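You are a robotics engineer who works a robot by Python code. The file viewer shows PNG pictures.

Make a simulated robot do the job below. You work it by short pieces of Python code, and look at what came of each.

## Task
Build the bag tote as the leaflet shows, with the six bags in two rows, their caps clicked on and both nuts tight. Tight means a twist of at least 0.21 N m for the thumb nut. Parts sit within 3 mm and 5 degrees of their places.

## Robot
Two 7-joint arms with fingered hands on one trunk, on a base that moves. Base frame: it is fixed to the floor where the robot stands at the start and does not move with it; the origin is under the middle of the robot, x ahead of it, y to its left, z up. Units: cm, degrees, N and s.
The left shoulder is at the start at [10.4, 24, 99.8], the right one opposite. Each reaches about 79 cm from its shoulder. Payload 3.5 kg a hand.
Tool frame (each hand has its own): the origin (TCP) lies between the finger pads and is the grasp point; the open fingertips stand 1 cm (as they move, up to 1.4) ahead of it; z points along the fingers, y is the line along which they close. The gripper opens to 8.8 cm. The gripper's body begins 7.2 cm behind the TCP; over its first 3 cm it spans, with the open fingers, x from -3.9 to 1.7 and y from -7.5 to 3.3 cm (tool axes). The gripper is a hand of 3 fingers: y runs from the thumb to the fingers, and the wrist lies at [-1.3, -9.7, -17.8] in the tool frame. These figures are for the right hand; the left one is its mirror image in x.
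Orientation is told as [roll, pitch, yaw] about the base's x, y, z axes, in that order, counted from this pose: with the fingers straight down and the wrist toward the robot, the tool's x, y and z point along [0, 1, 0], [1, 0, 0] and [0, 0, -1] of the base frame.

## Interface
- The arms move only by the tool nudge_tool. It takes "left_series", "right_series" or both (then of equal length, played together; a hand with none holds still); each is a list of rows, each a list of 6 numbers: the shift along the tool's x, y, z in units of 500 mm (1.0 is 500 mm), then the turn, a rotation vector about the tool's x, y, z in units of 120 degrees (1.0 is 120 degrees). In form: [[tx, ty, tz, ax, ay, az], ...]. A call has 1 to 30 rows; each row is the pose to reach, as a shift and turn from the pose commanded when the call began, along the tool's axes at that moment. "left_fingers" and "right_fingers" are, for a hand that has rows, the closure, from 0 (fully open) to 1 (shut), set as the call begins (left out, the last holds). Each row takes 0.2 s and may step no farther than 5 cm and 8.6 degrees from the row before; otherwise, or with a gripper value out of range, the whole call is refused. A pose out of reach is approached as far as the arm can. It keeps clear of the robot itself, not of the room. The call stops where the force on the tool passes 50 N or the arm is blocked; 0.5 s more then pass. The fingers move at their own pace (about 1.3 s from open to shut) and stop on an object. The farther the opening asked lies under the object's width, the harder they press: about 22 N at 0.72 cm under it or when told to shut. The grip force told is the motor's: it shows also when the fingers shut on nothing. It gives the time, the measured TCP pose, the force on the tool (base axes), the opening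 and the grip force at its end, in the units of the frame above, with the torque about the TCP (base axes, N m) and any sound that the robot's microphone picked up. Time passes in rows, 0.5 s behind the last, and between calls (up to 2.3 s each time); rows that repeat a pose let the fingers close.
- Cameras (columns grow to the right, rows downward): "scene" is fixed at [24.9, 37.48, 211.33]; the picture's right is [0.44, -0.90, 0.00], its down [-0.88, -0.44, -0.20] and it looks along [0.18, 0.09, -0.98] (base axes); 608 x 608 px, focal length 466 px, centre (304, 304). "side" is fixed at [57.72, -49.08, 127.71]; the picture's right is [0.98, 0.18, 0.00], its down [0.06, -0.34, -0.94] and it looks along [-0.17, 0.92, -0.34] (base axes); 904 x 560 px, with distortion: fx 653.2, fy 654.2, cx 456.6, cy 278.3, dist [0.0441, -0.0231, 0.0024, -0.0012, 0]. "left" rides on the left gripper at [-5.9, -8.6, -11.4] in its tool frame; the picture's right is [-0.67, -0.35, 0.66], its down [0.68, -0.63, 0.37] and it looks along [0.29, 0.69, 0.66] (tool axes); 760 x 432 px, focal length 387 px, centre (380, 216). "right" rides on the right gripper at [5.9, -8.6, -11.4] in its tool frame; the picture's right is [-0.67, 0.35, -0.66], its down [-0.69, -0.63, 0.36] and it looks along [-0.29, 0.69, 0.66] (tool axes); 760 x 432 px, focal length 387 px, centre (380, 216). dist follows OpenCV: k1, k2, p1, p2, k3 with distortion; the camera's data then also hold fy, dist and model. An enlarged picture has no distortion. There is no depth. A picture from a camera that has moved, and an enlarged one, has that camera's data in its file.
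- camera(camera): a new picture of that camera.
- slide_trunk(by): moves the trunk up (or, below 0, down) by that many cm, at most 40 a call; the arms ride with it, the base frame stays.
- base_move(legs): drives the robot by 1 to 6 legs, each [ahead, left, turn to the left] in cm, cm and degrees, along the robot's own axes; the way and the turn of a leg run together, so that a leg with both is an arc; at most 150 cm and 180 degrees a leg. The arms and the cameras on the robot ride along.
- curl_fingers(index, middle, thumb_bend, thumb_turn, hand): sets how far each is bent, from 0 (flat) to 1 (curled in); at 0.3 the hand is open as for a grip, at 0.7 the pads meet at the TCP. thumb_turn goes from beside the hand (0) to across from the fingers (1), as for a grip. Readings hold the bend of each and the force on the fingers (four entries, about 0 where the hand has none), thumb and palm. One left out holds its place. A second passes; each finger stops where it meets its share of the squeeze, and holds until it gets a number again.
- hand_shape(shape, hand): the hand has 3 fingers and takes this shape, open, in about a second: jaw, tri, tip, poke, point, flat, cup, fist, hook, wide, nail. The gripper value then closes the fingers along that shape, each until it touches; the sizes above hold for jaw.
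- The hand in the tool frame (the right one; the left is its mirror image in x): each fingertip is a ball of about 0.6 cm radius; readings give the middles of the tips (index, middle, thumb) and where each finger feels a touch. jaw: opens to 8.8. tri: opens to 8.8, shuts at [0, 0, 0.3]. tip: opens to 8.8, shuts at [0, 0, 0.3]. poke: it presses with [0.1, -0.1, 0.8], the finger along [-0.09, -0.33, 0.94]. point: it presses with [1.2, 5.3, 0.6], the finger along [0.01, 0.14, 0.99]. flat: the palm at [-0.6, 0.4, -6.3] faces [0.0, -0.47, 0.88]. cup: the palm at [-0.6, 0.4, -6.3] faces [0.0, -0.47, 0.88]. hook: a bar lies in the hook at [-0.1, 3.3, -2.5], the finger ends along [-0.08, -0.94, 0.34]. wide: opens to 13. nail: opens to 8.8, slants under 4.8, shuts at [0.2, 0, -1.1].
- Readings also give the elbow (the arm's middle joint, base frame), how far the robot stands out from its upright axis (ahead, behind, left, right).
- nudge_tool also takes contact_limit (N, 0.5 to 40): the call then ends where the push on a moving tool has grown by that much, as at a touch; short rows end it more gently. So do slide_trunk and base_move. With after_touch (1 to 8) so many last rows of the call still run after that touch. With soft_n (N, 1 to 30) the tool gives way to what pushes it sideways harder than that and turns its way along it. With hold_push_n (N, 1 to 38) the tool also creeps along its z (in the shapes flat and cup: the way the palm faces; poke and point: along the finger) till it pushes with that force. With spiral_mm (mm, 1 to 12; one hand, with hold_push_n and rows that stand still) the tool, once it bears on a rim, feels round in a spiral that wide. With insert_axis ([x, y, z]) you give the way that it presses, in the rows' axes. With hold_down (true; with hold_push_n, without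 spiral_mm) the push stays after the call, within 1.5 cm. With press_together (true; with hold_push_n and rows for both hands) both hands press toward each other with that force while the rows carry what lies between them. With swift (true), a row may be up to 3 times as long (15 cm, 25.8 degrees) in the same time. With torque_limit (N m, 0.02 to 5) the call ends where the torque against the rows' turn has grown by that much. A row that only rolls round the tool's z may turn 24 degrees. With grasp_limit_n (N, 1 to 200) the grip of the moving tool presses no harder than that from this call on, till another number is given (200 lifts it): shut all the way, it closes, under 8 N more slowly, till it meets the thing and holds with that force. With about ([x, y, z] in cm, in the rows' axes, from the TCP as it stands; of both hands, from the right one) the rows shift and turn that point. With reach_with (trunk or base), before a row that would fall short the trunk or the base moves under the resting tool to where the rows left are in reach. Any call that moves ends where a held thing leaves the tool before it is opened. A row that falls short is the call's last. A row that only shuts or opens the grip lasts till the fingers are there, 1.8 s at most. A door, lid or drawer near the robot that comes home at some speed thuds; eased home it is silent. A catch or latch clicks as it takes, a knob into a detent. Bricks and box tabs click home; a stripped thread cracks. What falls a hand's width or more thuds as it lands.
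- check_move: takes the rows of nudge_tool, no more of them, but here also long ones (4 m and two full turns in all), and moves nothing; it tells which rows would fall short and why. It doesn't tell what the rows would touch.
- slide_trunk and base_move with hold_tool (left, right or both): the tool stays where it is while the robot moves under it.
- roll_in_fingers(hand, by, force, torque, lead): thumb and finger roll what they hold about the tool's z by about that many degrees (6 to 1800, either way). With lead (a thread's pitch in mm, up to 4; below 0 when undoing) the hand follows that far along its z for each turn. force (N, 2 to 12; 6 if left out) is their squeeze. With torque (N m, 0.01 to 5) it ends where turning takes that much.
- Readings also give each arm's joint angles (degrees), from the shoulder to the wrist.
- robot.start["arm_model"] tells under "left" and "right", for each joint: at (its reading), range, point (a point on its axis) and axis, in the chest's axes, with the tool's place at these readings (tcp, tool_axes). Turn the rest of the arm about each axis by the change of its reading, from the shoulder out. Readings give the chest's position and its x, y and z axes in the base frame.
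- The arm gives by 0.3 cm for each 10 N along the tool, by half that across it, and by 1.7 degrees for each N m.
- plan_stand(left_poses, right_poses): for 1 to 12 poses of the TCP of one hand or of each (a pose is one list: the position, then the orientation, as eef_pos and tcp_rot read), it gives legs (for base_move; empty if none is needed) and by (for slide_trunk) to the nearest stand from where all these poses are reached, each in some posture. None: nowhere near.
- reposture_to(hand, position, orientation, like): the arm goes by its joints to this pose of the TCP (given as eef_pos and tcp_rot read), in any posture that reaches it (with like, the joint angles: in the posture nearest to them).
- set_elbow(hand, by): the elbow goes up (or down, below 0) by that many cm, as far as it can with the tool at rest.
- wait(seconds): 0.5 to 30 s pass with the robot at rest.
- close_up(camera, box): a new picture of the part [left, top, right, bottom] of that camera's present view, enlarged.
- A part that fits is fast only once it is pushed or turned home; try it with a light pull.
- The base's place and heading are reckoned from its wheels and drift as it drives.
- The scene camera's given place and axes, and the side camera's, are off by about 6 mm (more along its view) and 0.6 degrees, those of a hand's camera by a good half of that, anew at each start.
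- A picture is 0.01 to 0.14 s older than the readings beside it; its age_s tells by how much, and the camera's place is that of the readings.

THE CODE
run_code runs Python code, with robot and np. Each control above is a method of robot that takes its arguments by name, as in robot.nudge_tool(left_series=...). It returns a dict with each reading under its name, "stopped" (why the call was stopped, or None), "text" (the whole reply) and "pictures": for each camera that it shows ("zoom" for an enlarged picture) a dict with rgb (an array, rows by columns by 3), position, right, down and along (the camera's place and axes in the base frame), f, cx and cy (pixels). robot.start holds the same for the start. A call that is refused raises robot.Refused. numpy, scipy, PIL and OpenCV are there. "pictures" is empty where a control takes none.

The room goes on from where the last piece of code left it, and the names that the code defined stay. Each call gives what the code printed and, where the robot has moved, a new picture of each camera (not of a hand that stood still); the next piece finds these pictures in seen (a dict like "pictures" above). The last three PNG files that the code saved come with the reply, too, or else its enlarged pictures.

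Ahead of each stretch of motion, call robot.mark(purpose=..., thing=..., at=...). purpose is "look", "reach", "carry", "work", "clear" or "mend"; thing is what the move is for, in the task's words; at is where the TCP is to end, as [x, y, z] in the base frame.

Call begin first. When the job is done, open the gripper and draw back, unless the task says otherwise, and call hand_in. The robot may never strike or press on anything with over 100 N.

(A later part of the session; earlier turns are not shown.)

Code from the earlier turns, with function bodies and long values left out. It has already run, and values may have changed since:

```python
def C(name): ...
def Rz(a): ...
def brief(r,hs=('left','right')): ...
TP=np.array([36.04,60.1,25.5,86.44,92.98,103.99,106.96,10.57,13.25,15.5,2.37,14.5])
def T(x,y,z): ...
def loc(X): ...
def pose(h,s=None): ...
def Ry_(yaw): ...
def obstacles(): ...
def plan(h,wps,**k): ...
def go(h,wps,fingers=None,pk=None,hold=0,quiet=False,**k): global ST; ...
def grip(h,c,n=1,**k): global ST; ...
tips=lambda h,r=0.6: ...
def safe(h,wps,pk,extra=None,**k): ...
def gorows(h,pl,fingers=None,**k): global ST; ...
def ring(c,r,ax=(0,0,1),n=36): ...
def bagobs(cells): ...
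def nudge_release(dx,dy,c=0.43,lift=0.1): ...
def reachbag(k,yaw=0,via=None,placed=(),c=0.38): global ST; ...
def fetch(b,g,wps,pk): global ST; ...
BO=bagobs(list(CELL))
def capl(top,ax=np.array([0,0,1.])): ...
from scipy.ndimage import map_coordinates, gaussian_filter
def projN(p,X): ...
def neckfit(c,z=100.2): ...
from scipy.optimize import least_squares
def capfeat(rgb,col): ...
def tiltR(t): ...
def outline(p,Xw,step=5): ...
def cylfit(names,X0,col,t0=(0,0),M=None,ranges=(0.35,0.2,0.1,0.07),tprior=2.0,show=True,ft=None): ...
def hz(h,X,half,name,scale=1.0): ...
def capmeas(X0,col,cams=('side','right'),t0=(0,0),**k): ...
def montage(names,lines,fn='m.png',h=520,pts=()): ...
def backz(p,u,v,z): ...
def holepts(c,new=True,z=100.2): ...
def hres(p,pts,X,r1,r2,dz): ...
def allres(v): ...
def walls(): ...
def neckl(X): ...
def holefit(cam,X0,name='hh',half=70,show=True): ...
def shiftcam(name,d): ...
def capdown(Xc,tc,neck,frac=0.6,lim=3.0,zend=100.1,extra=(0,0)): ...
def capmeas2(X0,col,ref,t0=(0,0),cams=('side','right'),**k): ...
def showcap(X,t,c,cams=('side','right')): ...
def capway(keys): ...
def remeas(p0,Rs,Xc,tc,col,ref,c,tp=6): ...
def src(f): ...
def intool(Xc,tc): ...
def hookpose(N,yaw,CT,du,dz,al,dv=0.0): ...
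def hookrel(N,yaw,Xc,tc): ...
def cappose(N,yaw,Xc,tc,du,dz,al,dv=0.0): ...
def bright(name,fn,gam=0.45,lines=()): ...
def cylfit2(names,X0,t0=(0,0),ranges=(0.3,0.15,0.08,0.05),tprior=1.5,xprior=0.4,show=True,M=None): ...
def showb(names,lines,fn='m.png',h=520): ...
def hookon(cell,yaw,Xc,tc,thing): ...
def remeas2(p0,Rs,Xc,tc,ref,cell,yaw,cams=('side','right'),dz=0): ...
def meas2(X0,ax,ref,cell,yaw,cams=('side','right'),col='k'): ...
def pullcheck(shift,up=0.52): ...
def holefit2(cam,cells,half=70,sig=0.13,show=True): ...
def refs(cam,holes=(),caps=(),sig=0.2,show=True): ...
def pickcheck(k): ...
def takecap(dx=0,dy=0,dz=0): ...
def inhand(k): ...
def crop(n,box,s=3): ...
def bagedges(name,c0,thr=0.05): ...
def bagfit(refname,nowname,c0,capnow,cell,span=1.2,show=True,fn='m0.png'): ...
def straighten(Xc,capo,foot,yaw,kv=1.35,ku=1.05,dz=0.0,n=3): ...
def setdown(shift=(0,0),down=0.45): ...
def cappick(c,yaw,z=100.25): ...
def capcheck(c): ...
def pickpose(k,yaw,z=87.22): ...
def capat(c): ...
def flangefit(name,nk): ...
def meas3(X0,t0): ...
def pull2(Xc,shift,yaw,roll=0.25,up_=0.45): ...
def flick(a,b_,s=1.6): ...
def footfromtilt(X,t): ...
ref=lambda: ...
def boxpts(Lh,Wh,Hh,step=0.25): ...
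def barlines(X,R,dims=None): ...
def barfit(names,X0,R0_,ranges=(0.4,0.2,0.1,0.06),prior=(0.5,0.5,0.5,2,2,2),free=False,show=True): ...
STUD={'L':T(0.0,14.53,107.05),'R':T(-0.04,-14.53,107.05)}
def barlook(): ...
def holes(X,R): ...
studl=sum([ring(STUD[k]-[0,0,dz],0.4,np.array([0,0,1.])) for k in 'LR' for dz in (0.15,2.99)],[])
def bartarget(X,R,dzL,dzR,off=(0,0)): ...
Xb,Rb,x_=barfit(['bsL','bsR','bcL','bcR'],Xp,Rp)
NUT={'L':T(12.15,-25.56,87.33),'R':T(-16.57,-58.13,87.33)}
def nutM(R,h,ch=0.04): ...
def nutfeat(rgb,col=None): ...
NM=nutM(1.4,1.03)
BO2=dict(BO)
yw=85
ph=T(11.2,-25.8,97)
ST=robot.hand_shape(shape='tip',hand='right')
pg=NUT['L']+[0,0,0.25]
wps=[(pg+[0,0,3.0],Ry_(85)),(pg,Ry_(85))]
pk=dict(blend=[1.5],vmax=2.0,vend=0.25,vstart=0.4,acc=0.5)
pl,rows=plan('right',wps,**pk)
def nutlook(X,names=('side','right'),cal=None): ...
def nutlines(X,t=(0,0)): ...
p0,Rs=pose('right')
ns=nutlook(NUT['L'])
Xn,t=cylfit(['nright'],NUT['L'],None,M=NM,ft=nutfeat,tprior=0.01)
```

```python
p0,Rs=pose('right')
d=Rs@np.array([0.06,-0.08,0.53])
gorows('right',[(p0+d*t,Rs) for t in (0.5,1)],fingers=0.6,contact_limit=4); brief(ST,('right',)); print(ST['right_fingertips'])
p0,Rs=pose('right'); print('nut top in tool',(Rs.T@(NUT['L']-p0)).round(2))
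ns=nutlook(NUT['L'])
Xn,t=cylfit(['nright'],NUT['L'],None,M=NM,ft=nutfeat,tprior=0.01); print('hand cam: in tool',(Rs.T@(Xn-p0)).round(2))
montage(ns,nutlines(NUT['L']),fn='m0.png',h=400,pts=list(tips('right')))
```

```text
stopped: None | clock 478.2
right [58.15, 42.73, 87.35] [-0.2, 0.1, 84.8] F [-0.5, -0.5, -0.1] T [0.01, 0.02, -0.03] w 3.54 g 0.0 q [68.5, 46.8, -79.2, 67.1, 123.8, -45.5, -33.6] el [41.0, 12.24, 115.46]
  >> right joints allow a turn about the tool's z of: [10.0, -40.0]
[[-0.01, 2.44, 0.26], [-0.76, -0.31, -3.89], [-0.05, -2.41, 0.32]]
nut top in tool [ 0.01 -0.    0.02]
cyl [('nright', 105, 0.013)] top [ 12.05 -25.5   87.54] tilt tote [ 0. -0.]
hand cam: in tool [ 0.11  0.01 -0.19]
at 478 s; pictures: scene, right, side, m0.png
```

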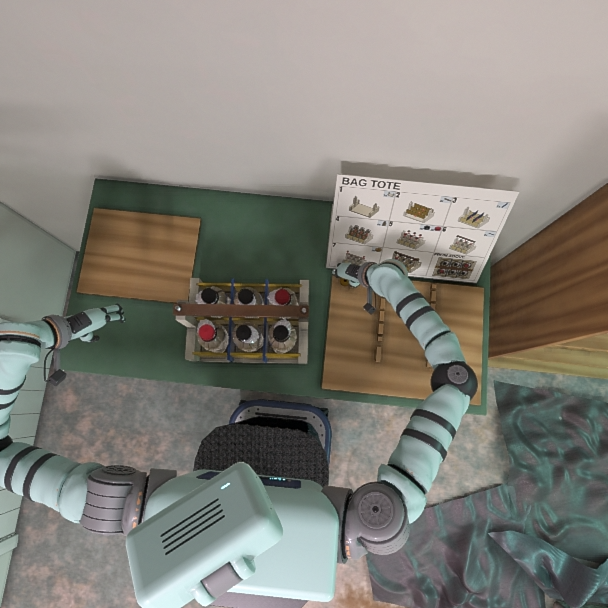

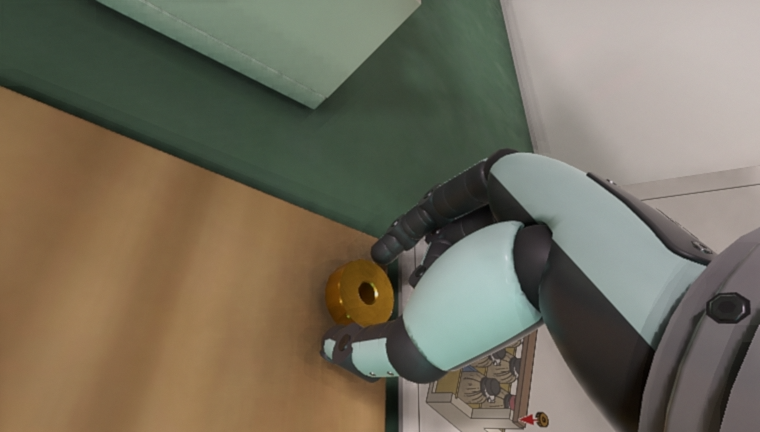

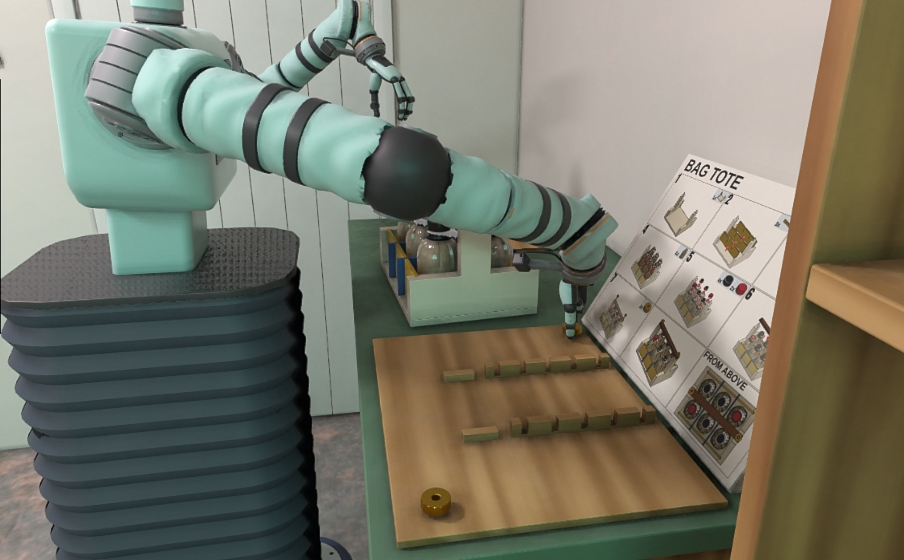

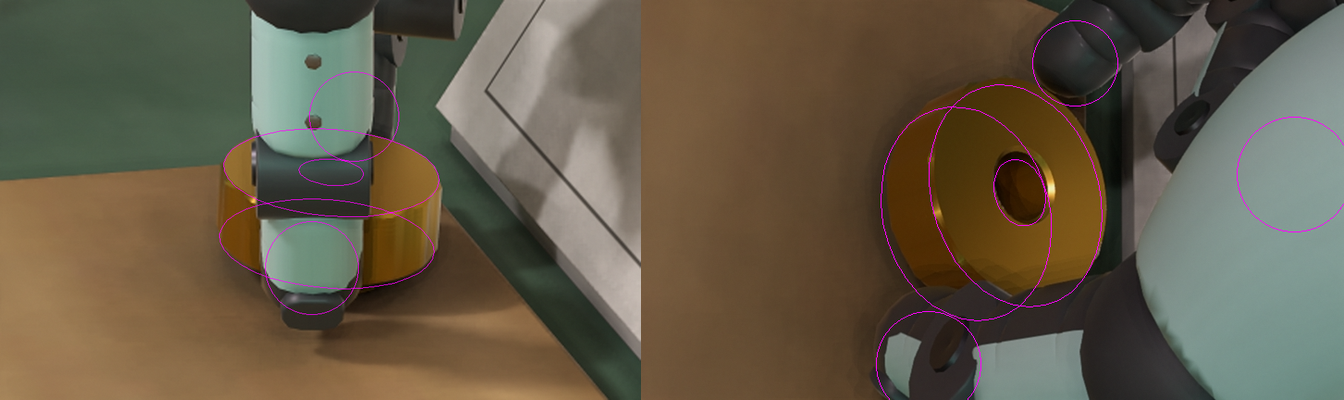

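```python
grip('right',0.68,grasp_limit_n=12)
grip('right',1.0,grasp_limit_n=12)
p0,Rs=pose('right')
ns=nutlook(NUT['L'])
Xn,t=cylfit(ns,NUT['L'],None,M=NM,ft=nutfeat,tprior=2); print('in tool',(Rs.T@(Xn-p0)).round(2))
montage(ns,nutlines(Xn,t),fn='m0.png',h=400,pts=list(tips('right')))
for yw in (26,35,45):
    ph=STUD['R']+[0,0,1.43+0.7]
    wps=[(p0+[0,0,4],Rs),(T(9,-23,103),Ry_(yw+(85-yw)*0.55)),(T(5,-19,111),Ry_(yw+8)),(ph+[0,0,2],Ry_(yw)),(ph,Ry_(yw))]
    pk=dict(blend=[2,4,3,1.5],vmax=3.6,vend=0.3,vstart=0.4,acc=0.9)
    print(yw); safe('right',wps,pk,extra=BO2,open_=2.8,held={'nut':([0,0,0.5],[0,0,0.6],1.5)})
```

```text
stopped: None | clock 480.0
right [58.18, 42.84, 87.26] [-0.2, 0.1, 84.8] F [0.8, -0.6, 1.5] T [-0.03, -0.02, 0.01] w 2.56 g 0.9 q [68.5, 46.7, -79.2, 66.9, 123.7, -45.5, -33.6] el [41.13, 12.52, 115.48]
  >> right joints allow a turn about the tool's z of: [10.0, -40.0]
tips [[0.01, 1.98, 0.27], [-0.66, -0.34, -4.33], [0.04, -1.93, 0.24]] ff [0.5, 0.0, 0.1, 0.0, 1.1, 0.0]
stopped: None | clock 480.7
right [58.18, 42.85, 87.22] [-0.1, 0.1, 84.8] F [0.3, 0.8, -1.9] T [0.02, 0.0, -0.04] w 2.61 g 5.4 q [68.5, 46.6, -79.2, 66.9, 123.7, -45.5, -33.6] el [41.13, 12.52, 115.48]
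  >> right joints allow a turn about the tool's z of: [10.0, -40.0]
tips [[0.03, 1.87, 0.26], [-0.66, -0.23, -4.42], [0.02, -1.67, 0.22]] ff [4.8, 0.0, 0.0, 0.1, 4.6, 0.0]
cyl [('nside', 78, 0.016), ('nright', 99, 0.016)] top [ 12.11 -25.06  87.31] tilt tote [ 0.07 -1.18]
in tool [ 0.3   0.3  -0.09]
26
15 rows
sim q [106.  54. -89. 122.  91. -87. 119.] margin 22 err 0.0 elbow uv [ 43.  -1. 134.] {('palm', 'leaf'): np.float64(3.8)}
hand clearance {('th', 'postR'): 1.9, ('th', 'bar'): 2.6, ('th', 'studs'): 1.5, ('th', 'rack'): 2.8, ('fi', 'postR'): 1.2, ('fi', 'leaf'): 1.6, ('fi', 'bar'): 2.0, ('fi', 'studs'): 0.9, ('fi2', 'leaf'): 2.5, ('nut', 'postR'): 0.1, ('nut', 'leaf'): 2.2, ('nut', 'bar'): 1.6, ('nut', 'studs'): 0.1}
35
15 rows
sim q [103.  56. -87. 122.  88. -81. 107.] margin 22 err 0.0 elbow uv [ 43.  -2. 133.] {('palm', 'leaf'): np.float64(3.8)}
hand clearance {('th', 'postR'): 1.9, ('th', 'bar'): 2.6, ('th', 'studs'): 1.5, ('th', 'rack'): 2.8, ('fi', 'postR'): 1.2, ('fi', 'leaf'): 1.5, ('fi', 'bar'): 2.0, ('fi', 'studs'): 0.9, ('fi2', 'leaf'): 2.5, ('nut', 'postR'): 0.1, ('nut', 'leaf'): 2.2, ('nut', 'bar'): 1.6, ('nut', 'studs'): 0.1}
45
15 rows
sim q [100.  59. -84. 122.  87. -74.  92.] margin 22 err 0.0 elbow uv [ 42.  -4. 132.] {('palm', 'leaf'): np.float64(3.8)}
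hand clearance {('th', 'postR'): 1.9, ('th', 'bar'): 2.6, ('th', 'studs'): 1.5, ('th', 'rack'): 2.8, ('fi', 'postR'): 1.2, ('fi', 'leaf'): 1.5, ('fi', 'bar'): 2.0, ('fi', 'studs'): 0.9, ('fi2', 'leaf'): 2.5, ('nut', 'postR'): 0.1, ('nut', 'leaf'): 2.2, ('nut', 'bar'): 1.6, ('nut', 'studs'): 0.1}
at 481 s; pictures: scene, right, side, m0.png
```

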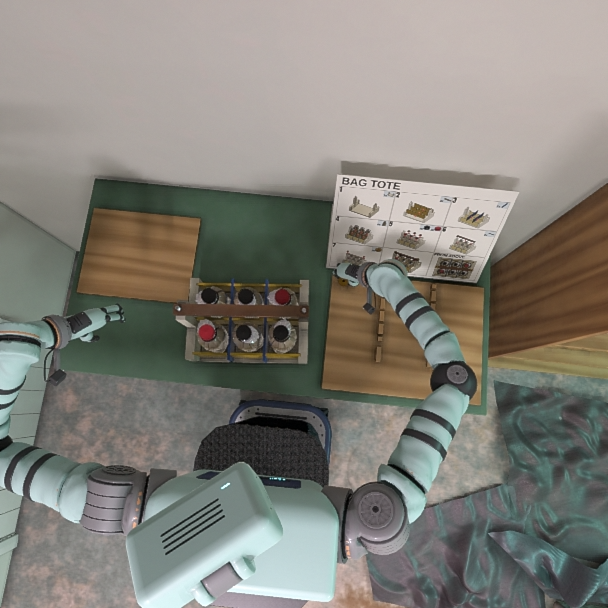

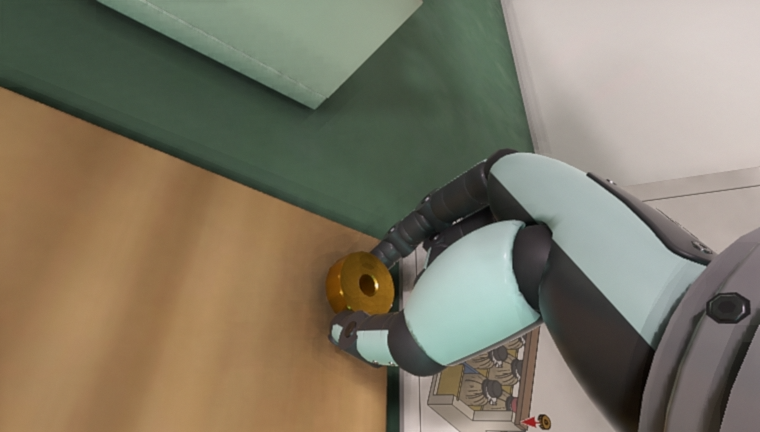

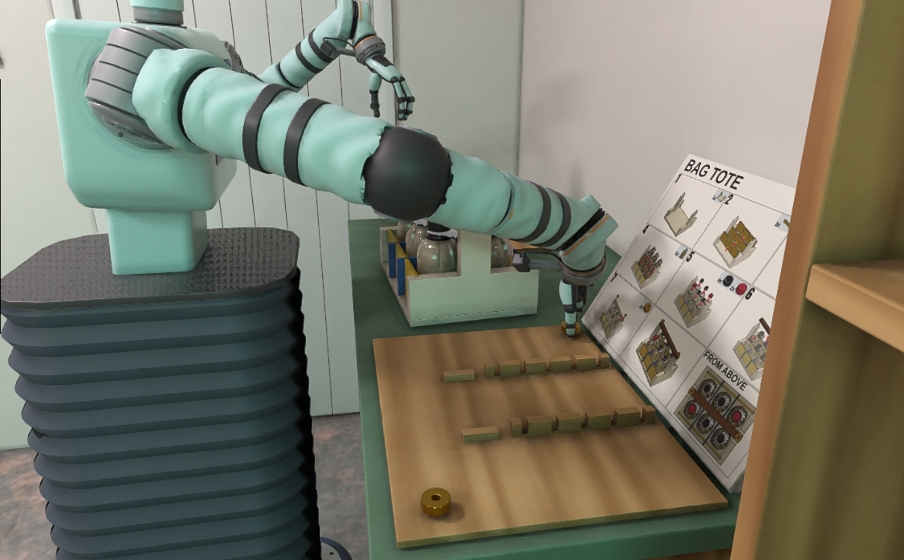

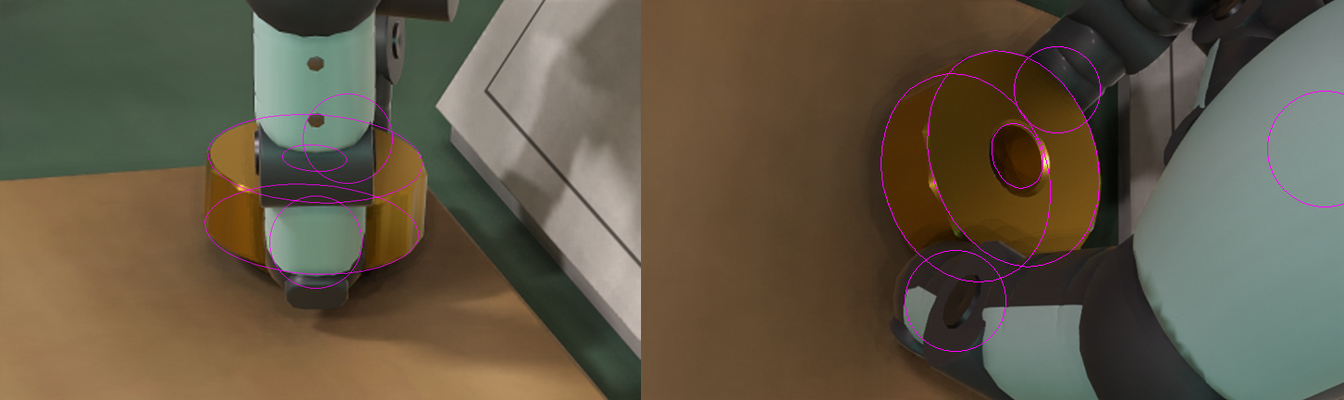

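```python
p0,Rs=pose('right'); NT=Rs.T@(Xn-p0); NT=np.array([0.28,0.2,-0.1]); yw=33
ph=STUD['R']+[0,0,1.43+0.75]-Ry_(yw)@NT
wps=[(p0+[0,0,4],Rs),(T(9,-23.5,103),Ry_(yw+(85-yw)*0.55)),(T(5,-19.5,111),Ry_(yw+8)),(ph+[0,0,2],Ry_(yw)),(ph,Ry_(yw))]
pk=dict(blend=[2,4,3,1.5],vmax=3.4,vend=0.3,vstart=0.35,acc=0.7)
robot.mark(purpose='carry',thing='thumb nut',at=[float(v) for v in (ph-[0,0,1]).round(1)])
go('right',wps,pk=pk); print(ST['right_fingertips'])
p0,Rs=pose('right'); Xp=p0+Rs@NT
ns=nutlook(Xp,('side','right','left','scene'))
Xn,t=cylfit(ns[:2],Xp,None,M=NM,ft=nutfeat,tprior=3); print('in tool',(Rs.T@(Xn-p0)).round(2))
montage(ns[:2],nutlines(Xn,t)+studl,fn='m0.png',h=400,pts=list(tips('right')))
montage(ns[2:],nutlines(Xn,t)+studl,fn='m1.png',h=400)
```

```text
stopped: None | clock 484.4
right [42.23, 46.76, 109.0] [-0.1, -0.2, 33.0] F [-0.6, 0.3, -0.3] T [0.0, 0.01, 0.04] w 2.5 g 5.9 q [117.0, 56.1, -102.1, 124.6, 85.9, -70.3, 111.2] el [38.62, 14.18, 138.34]
  >> right joints allow a turn about the tool's z of: [90.0, -130.0]
[[0.03, 1.87, 0.26], [-0.61, -0.22, -4.93], [0.02, -1.67, 0.22]]
cyl [('nside', 66, 0.02), ('nright', 102, 0.017)] top [ -0.01 -14.54 108.87] tilt tote [-5.34  0.4 ]
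in tool [0.36 0.42 0.13]
at 484 s; pictures: scene, right, side, m0.png, m1.png
```

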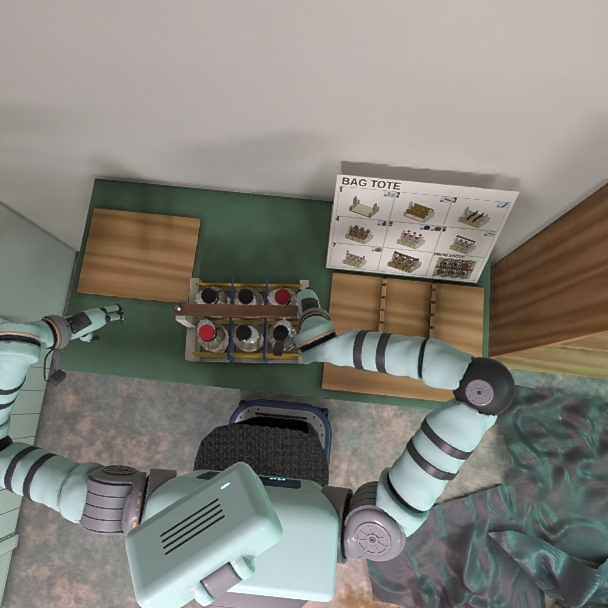

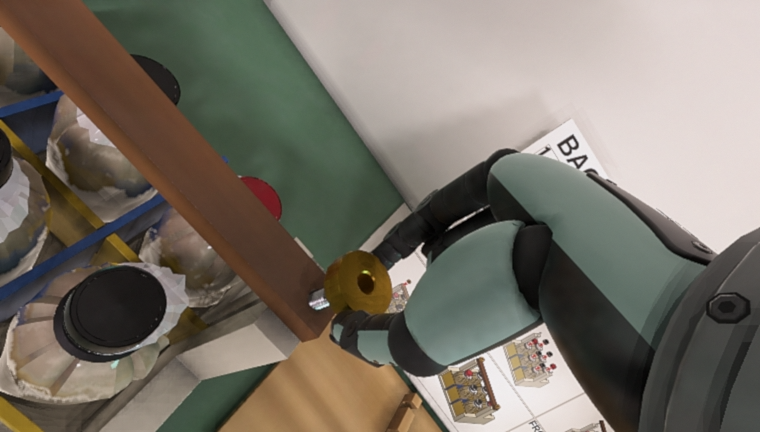

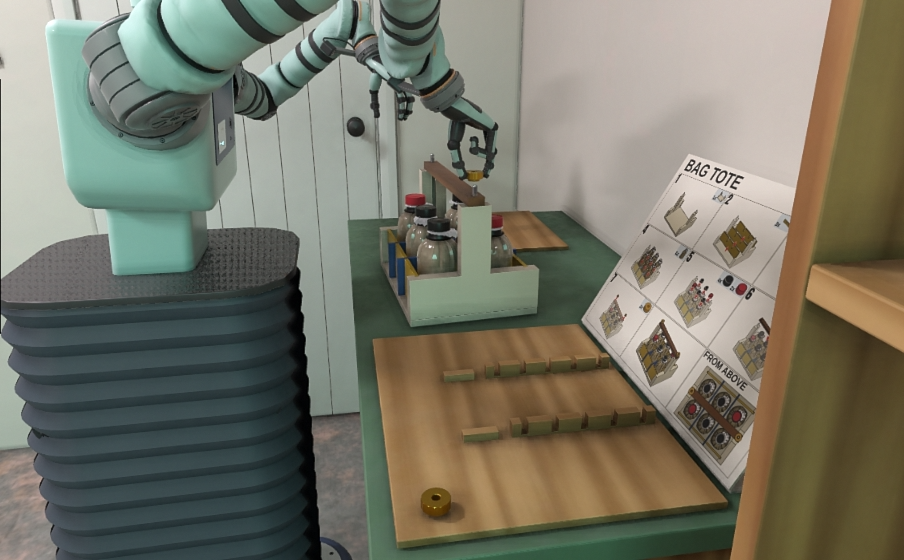

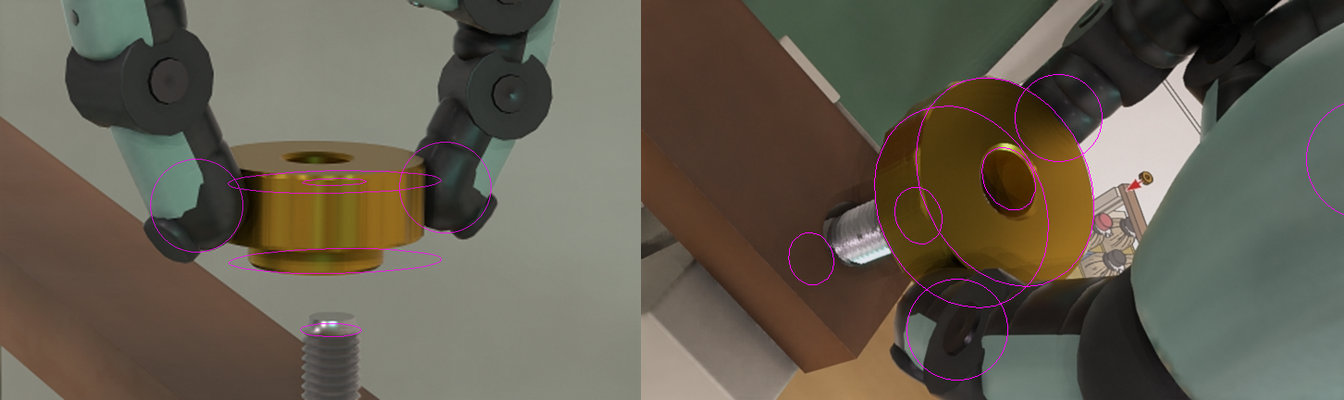

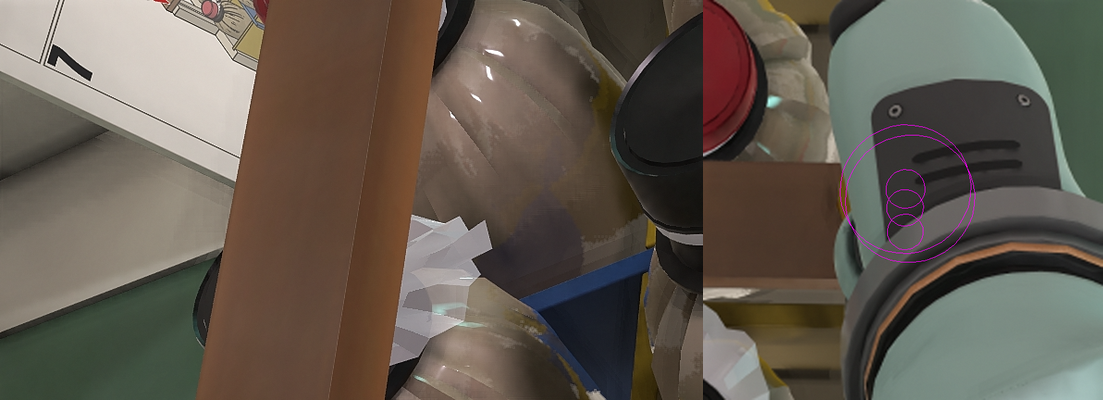

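```python
ND=dict(R=1.39,h=1.03,rc=0.9,H=1.43,rh=0.48)
def nutpts(X,ax,cp,D):
    # visible edge points (world), tangents, kind
    v=cp-X; vh=v-(v@ax)*ax; e1=vh/np.linalg.norm(vh); e2=np.cross(ax,e1); out=[]
    def arc(r,dz,a0,a1,n,kind):
        for a in np.radians(np.linspace(a0,a1,n)): out.append((kind,r,dz,a,0))
    arc(D['R']-0.03,0,95,265,30,'top'); arc(D['R'],D['h']-0.02,-85,85,30,'bot'); arc(D['rh'],0,0,350,36,'hole')
    el=np.arctan2(v@ax,np.linalg.norm(vh))
    for s in (-90,90):
        for dz in np.linspace(.15,.9,7): out.append(('side',D['R'],dz,np.radians(s),1))
    if el<np.radians(25):
        arc(D['rc'],D['H']-0.02,-70,70,22,'col')
        for s in (-90,90):
            for dz in np.linspace(D['h']+1.06*np.tan(el)+.03,D['H']-.05,6): out.append(('cside',D['rc'],dz,np.radians(s),1))
    K=[o[0] for o in out]; r,dz,a,vert=[np.array([o[i] for o in out],float) for i in range(1,5)]
    Xw=X+r[:,None]*(np.cos(a)[:,None]*e1+np.sin(a)[:,None]*e2)-dz[:,None]*ax
    Tg=np.where(vert[:,None]>0,ax,-np.sin(a)[:,None]*e1+np.cos(a)[:,None]*e2)
    return Xw,Tg,K
def nutfit(names,X0,t0=(0,0),ranges=(0.3,0.15,0.08,0.05),tprior=2.0,xprior=0.5,free=False,show=True):
    pics=[C(n) for n in names]; Fs=[np.stack([gaussian_filter(np.log(p['rgb'][...,i].astype(float)+8),1.5) for i in range(3)]) for p in pics]
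    ks=list(ND); x0=np.r_[X0,t0,[ND[k] for k in ks]]; xx=x0.copy(); pri=np.r_[[xprior]*3,[tprior]*2,[0.1 if free else 1e-4]*5]
    mod=lambda v,p: nutpts(v[:3],tiltR(v[3:5])[:,2],p['position'],dict(zip(ks,v[5:])))
    for rg in ranges:
        obs=[]
        for k,(p,F) in enumerate(zip(pics,Fs)):
            Xw,Tg,K=mod(xx,p); sc=p['f']/((xx[:3]-p['position'])@p['along'])
            for i in range(len(Xw)):
                u_=np.array(projN(p,Xw[i])); tg=np.array(projN(p,Xw[i]+0.02*Tg[i]))-u_; n=np.array([tg[1],-tg[0]])/np.linalg.norm(tg)
                r_=min(rg,0.1) if K[i]=='hole' else rg
                s=np.arange(-r_*sc-2,r_*sc+2.01,0.5); q=u_+s[:,None]*n
                if q.min()<8 or q[:,0].max()>F.shape[2]-9 or q[:,1].max()>F.shape[1]-9: continue
                f=np.stack([map_coordinates(F[c],[q[:,1],q[:,0]],order=1) for c in range(3)])
                g=np.linalg.norm(np.gradient(f,0.5,axis=1),axis=0)/1.73 if K[i]=='hole' else np.abs(np.gradient(f[0]-f[2],0.5))
                ii=np.argmax(np.minimum(g,0.08)*np.exp(-0.5*(s/(r_*sc+1))**2)+0.05*g)
                while 0<ii<len(s)-1 and g[ii+1]>g[ii]: ii+=1
                while 0<ii<len(s)-1 and g[ii-1]>g[ii]: ii-=1
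                if g[ii]<0.02 or ii<1 or ii>len(s)-2: continue
                cs=[np.exp([map_coordinates(F[c],[[qq[1]],[qq[0]]],order=1)[0] for c in range(3)])-8 for qq in (u_+(s[ii]+6*sg)*n for sg in (-1,1))]
                if K[i]!='hole' and any(c3.max()<60 and c3[0]<1.35*c3[2] or c3[1]>c3[0]*1.15 and c3[2]>c3[0]*1.1 for c3 in cs): continue
                obs.append((k,i,u_+s[ii]*n,n,sc,K[i]))
        Kk,I,Uo,Nn,Sc,Kd=[np.array(a) for a in zip(*obs)]
        def res(v):
            r=np.zeros(len(Kk))
            for k,p in enumerate(pics):
                s=Kk==k
                if s.any():
                    Xw=mod(v,p)[0]; r[s]=((np.stack(projN(p,Xw[np.minimum(I[s],len(Xw)-1)]),1)-Uo[s])*Nn[s]).sum(1)/Sc[s]
            return r
        def full(v):
            r=res(v)/max(0.02,rg/4); return np.r_[np.sign(r)*np.sqrt(np.log1p(r*r))*0.5,(v-x0)/pri]
        xx=least_squares(full,xx,x_scale=pri).x
    rr=np.abs(res(xx))
    if show: print('nut',[(n,int((Kk==k).sum()),round(float(np.median(rr[Kk==k])),3) if (Kk==k).any() else None) for k,n in enumerate(names)],'top',loc(xx[:3]).round(2),'tilt tote',(np.r_[xx[3:5],0]@Rz(TP[2]))[:2].round(1),dict(zip(ks,xx[5:].round(3))) if free else '')
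    return xx[:3],xx[3:5]
def nutlines(X,t=(0,0)):
    ax=tiltR(t)[:,2]; return ring(X,ND['R'],ax)+ring(X-ND['h']*ax,ND['R'],ax)+ring(X,ND['rh'],ax)+ring(X-ND['H']*ax,ND['rc'],ax)
X1,t1=nutfit(['nside'],T(-0.25,-14.6,109.15),free=True,xprior=0.2)
X2,t2=nutfit(['nright'],X1,tprior=1,xprior=0.2)
X3,t3=nutfit(['nside','nright'],X1)
def studlines(k,cp=None,z0=105.46):
    S=STUD[k]; L=ring(S,0.3,np.array([0,0,1.]))+ring(np.r_[S[:2],z0],0.4,np.array([0,0,1.]))
    if cp is not None:
        e=np.cross([0,0,1.],cp-S); e/=np.linalg.norm(e); L+=[(S+s*0.4*e-[0,0,.2],np.r_[S[:2],z0]+s*0.4*e) for s in (-1,1)]
    return L
montage(['nside'],nutlines(X3,t3)+studlines('R',C('nside')['position']),fn='m0.png',h=540)
montage(['nright'],nutlines(X3,t3)+studlines('R',C('nright')['position'])+barlines(Xb,Rb),fn='m1.png',h=600)
```

```text
nut [('nside', 120, 0.003)] top [ -0.26 -14.58 109.21] tilt tote [-1.2  1. ] {'R': np.float64(1.383), 'h': np.float64(1.015), 'rc': np.float64(0.879), 'H': np.float64(1.398), 'rh': np.float64(0.467)}
nut [('nright', 82, 0.01)] top [ -0.29 -14.45 109.21] tilt tote [-0.3  0.1] 
nut [('nside', 115, 0.01), ('nright', 81, 0.013)] top [ -0.26 -14.45 109.19] tilt tote [-1.8  0.8]
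at 484 s; pictures: m0.png, m1.png
```

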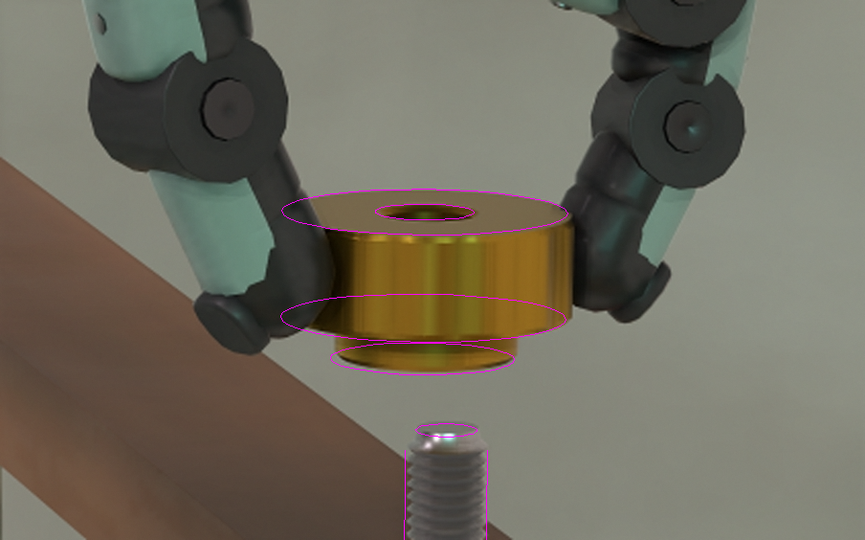

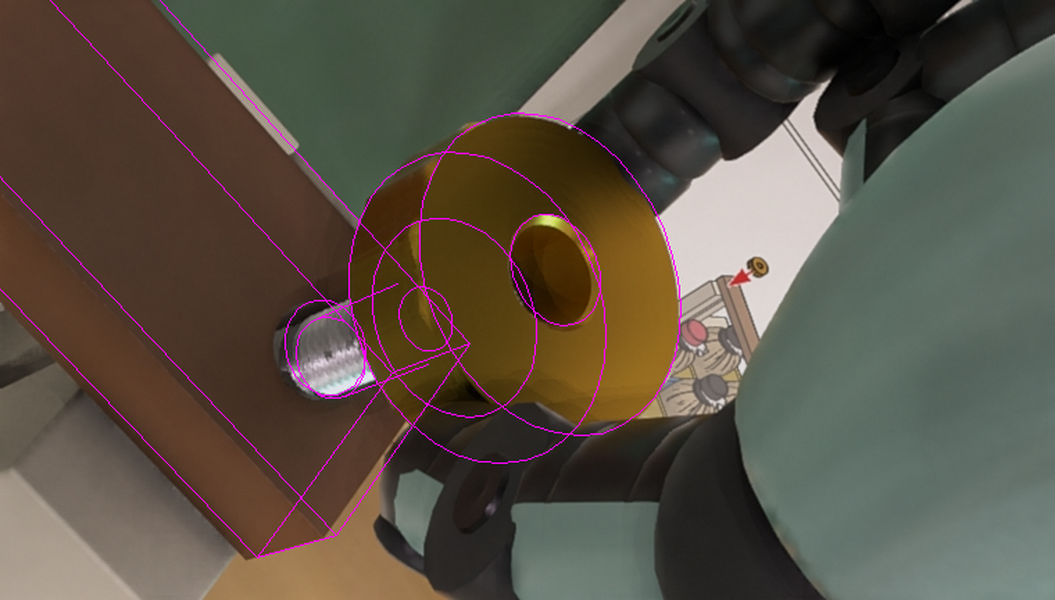

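```python
ND.update(R=1.385,h=1.015,rc=0.88,H=1.40,rh=0.47)
hz('side',STUD['L'],42,'bsL'); hz('side',STUD['R']-[0,0,2],42,'bsR'); hz('scene',STUD['L'],26,'bcL'); hz('scene',T(0,0,105),30,'bcM')
XB,RB,_=barfit(['bsL','bsR','bcL','bcM'],Xb,Rb)
def camoff(cam,k,half=130):
    s=1 if k=='L' else -1
    hz(cam,T(0,s*13.5,105.4),half,'nb'+cam); X,R,x_=barfit(['nb'+cam],XB,RB,ranges=(0.3,0.15,0.08,0.06),prior=(0.12,0.12,0.12,1e-3,1e-3,1e-3),show=False); print(cam,'cam off',((X-XB)@Rz(TP[2])).round(2)); return X-XB
def nutmeas(k,cams=('side','right'),X0=None,tprior=2):
    p0,Rs=pose('right'); Xp=p0+Rs@NT if X0 is None else X0
    ns=nutlook(Xp,cams)
    for cam in cams:
        if cam in('right','left'): shiftcam('n'+cam,camoff(cam,k,130 if cam=='right' else 80))
    X,t=nutfit(ns,Xp,tprior=tprior); bot=X-ND['H']*tiltR(t)[:,2]
    print('nut bottom minus stud tip',((bot-STUD[k])@Rz(TP[2])).round(2),'top in tool',(Rs.T@(X-p0)).round(2),'gap to bar',round(bot[2]-105.47,2))
    return X,t,ns
def nutshow(k,X,t,ns,fn='m0.png',h=400):
    montage(ns[:2],nutlines(X,t)+studlines(k)+barlines(XB,RB),fn=fn,h=h)
p0,Rs=pose('right'); NT=Rs.T@(X3-p0)
Xn,t,ns=nutmeas('R'); nutshow('R',Xn,t,ns)
```

```text
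bar [('bsL', 176, 0.006), ('bsR', 228, 0.003), ('bcL', 127, 0.007), ('bcM', 104, 0.005)] mid [ -0.08   0.09 104.78] rot [-0.05  0.21 -0.  ] 
right cam off [-0.    0.08 -0.07]
nut [('nside', 119, 0.006), ('nright', 89, 0.022)] top [ -0.24 -14.53 109.2 ] tilt tote [-1.4  0.9] 
nut bottom minus stud tip [-0.22 -0.03  0.75] top in tool [ 0.4  0.2 -0.2] gap to bar 2.33
at 484 s; pictures: m0.png
```

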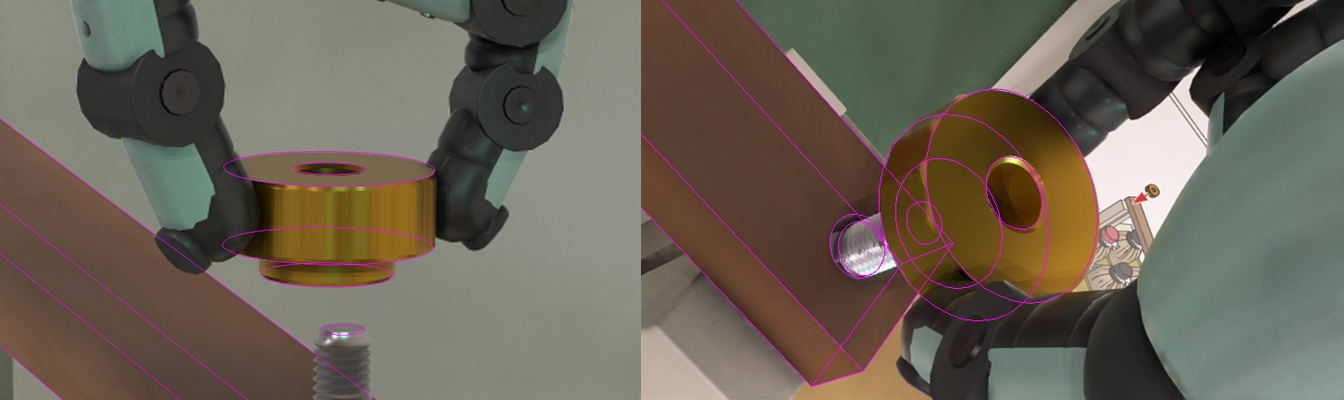

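```python
p0,Rs=pose('right'); NT=Rs.T@(Xn-p0)
d=Rz(TP[2])@np.array([0.19,0.02,-0.53])
gorows('right',[(p0+d*t,Rs) for t in (0.4,0.8,1)]); brief(ST,('right',))
Xn,t,ns=nutmeas('R'); nutshow('R',Xn,t,ns)
```

```text
stopped: None | clock 485.2
right [42.59, 46.85, 108.49] [-0.1, -0.2, 33.0] F [-0.4, -0.1, -1.5] T [0.0, 0.0, -0.01] w 2.5 g 5.2 q [116.3, 55.7, -102.2, 124.0, 85.1, -70.0, 111.2] el [38.77, 14.3, 137.92]
  >> right joints allow a turn about the tool's z of: [90.0, -130.0]
right cam off [ 0.01  0.02 -0.06]
nut [('nside', 118, 0.004), ('nright', 87, 0.015)] top [  0.04 -14.53 108.77] tilt tote [-1.3  1. ] 
nut bottom minus stud tip [ 0.05 -0.03  0.32] top in tool [ 0.48  0.12 -0.28] gap to bar 1.9
at 485 s; pictures: scene, right, side, m0.png
```

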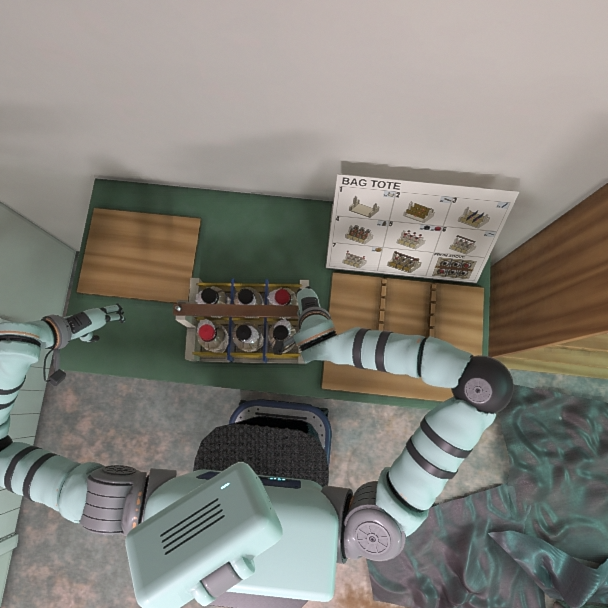

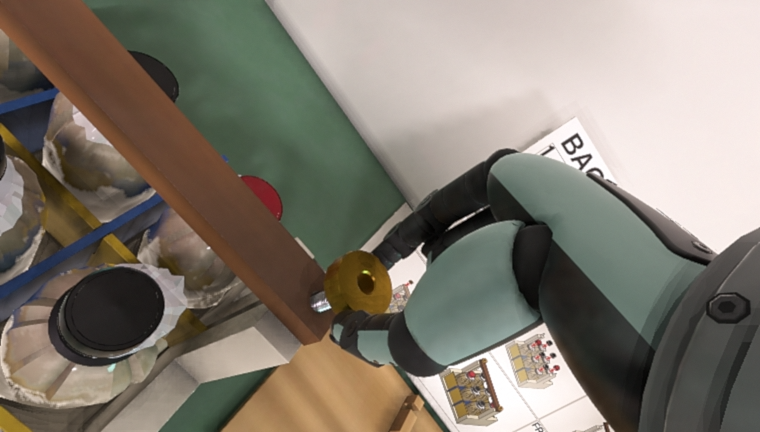

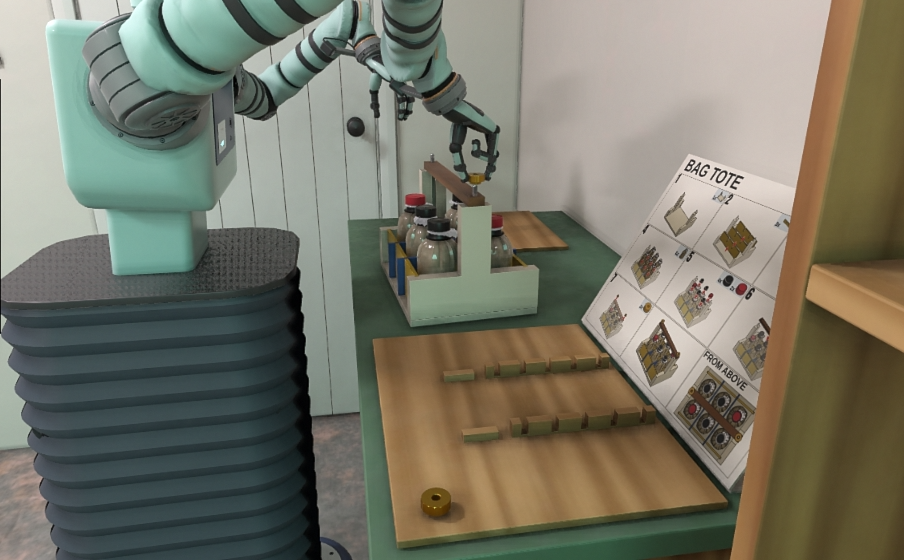

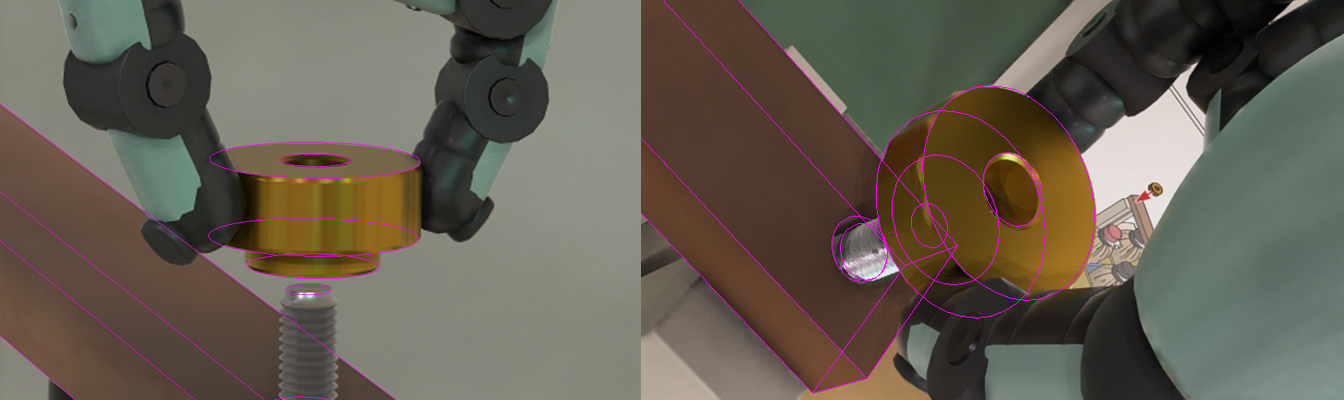

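```python
p0,Rs=pose('right'); NT=Rs.T@(Xn-p0)
d=Rz(TP[2])@np.array([-0.02,0.01,0])
gorows('right',[(p0+d+[0,0,-z],Rs) for z in (0.2,0.35,0.47,0.59,0.71,0.83,0.95,1.1)],contact_limit=2.5); brief(ST,('right',)); print(ST['right_fingertips'])
Xn,t,ns=nutmeas('R'); nutshow('R',Xn,t,ns)
```

```text
stopped: None | clock 487.1
right [42.4, 46.91, 107.38] [-0.1, -0.2, 33.0] F [-0.8, -0.3, -0.5] T [-0.01, -0.01, -0.02] w 2.5 g 5.7 q [114.9, 55.0, -102.6, 124.3, 82.9, -70.0, 112.8] el [39.02, 14.54, 137.35]
  >> right joints allow a turn about the tool's z of: [100.0, -130.0]
[[0.03, 1.87, 0.26], [-0.61, -0.22, -4.93], [0.02, -1.67, 0.22]]
right cam off [ 0.05 -0.1   0.07]
nut [('nside', 116, 0.003), ('nright', 91, 0.019)] top [ -0.03 -14.47 107.64] tilt tote [-1.9  1. ] 
nut bottom minus stud tip [-0.01  0.01 -0.81] top in tool [ 0.39  0.19 -0.26] gap to bar 0.77
at 487 s; pictures: scene, right, side, m0.png
```

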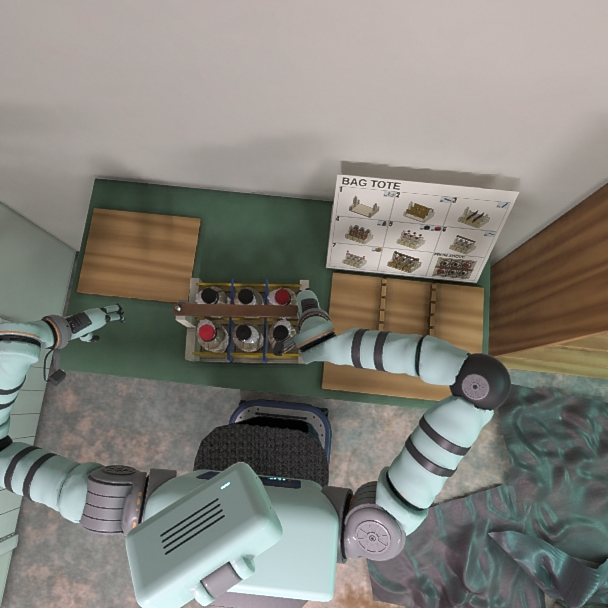

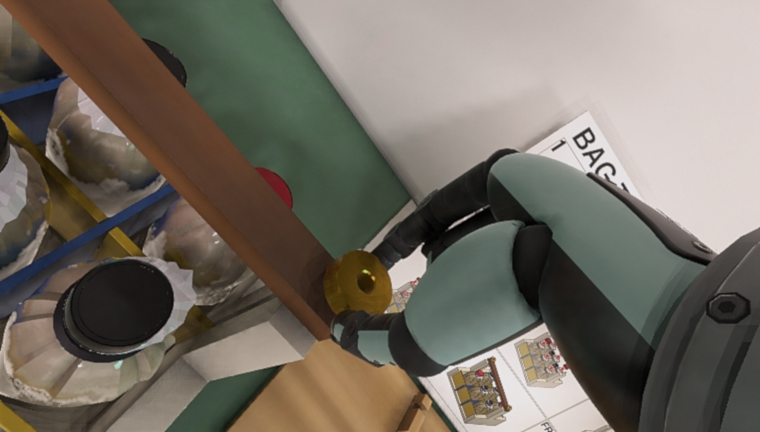

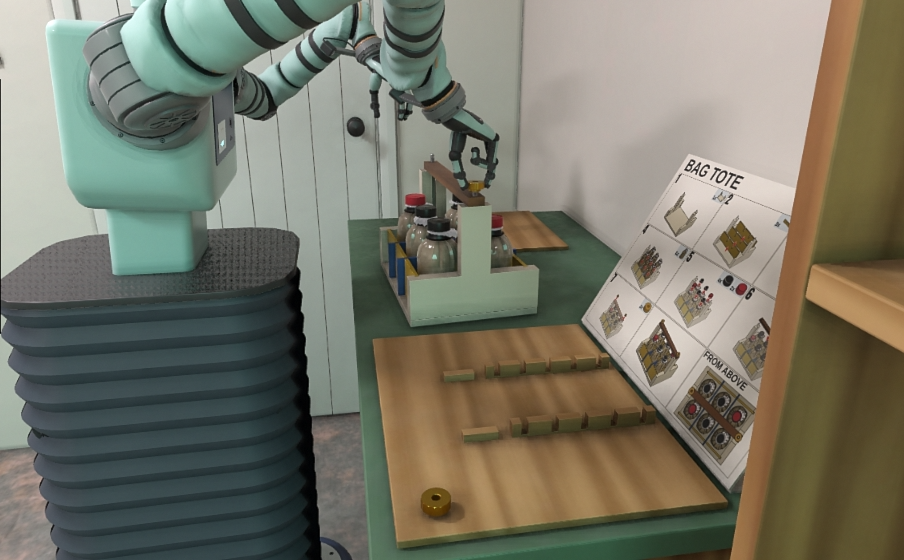

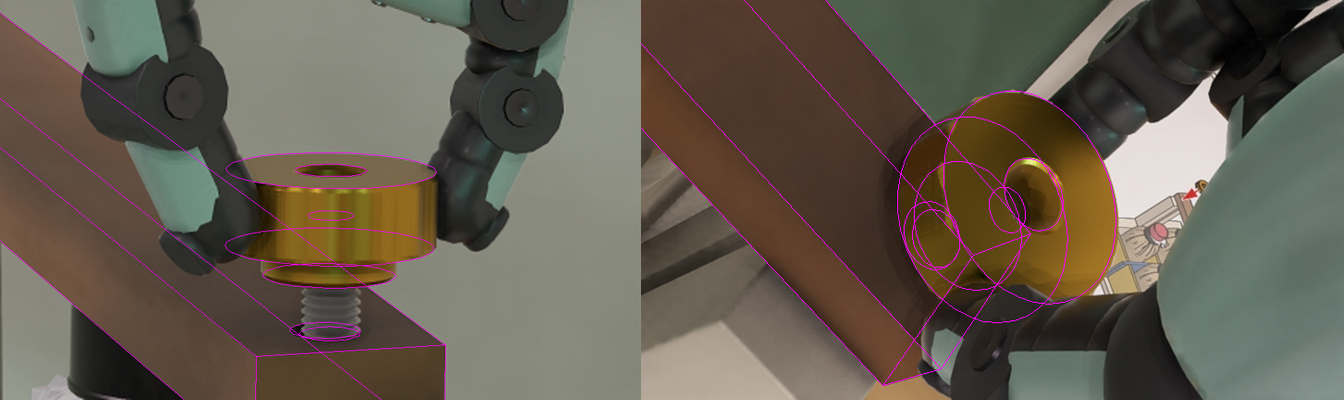

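```python
p0,Rs=pose('right'); NT=Rs.T@(Xn-p0)
gorows('right',[(p0+[0,0,-z],Rs) for z in (0.12,0.24,0.36,0.48,0.6,0.72,0.84)],contact_limit=2.5); brief(ST,('right',)); print(ST['right_fingertips'])
Xn,t,ns=nutmeas('R'); nutshow('R',Xn,t,ns)
```

```text
stopped: stopped in row 4 (right hand): the force on the tool changed by as much as was asked; the commanded pose now lies on the row's line, as far along as the tool got | clock 488.5
right [42.37, 46.73, 107.16] [-0.1, -0.2, 33.0] F [1.3, -0.7, -0.1] T [0.02, -0.03, -0.05] w 2.38 g 7.3 q [114.6, 55.0, -102.7, 124.6, 82.3, -70.2, 113.3] el [39.19, 14.72, 136.76]
  >> right joints allow a turn about the tool's z of: [100.0, -130.0] | stopped in row 4 (right hand): the force on the tool changed by as much as was asked; the commanded pose now lies on the row's line, as far along as the tool got
[[0.03, 1.87, 0.26], [-0.61, -0.22, -4.93], [0.12, -1.56, 0.23]]
right cam off [-0.02  0.02 -0.03]
nut [('nside', 112, 0.003), ('nright', 88, 0.02)] top [ -0.   -14.44 107.36] tilt tote [ 0.3 -0.2] 
nut bottom minus stud tip [ 0.04  0.09 -1.09] top in tool [ 0.56  0.34 -0.2 ] gap to bar 0.49
at 488 s; pictures: scene, side, m0.png
```

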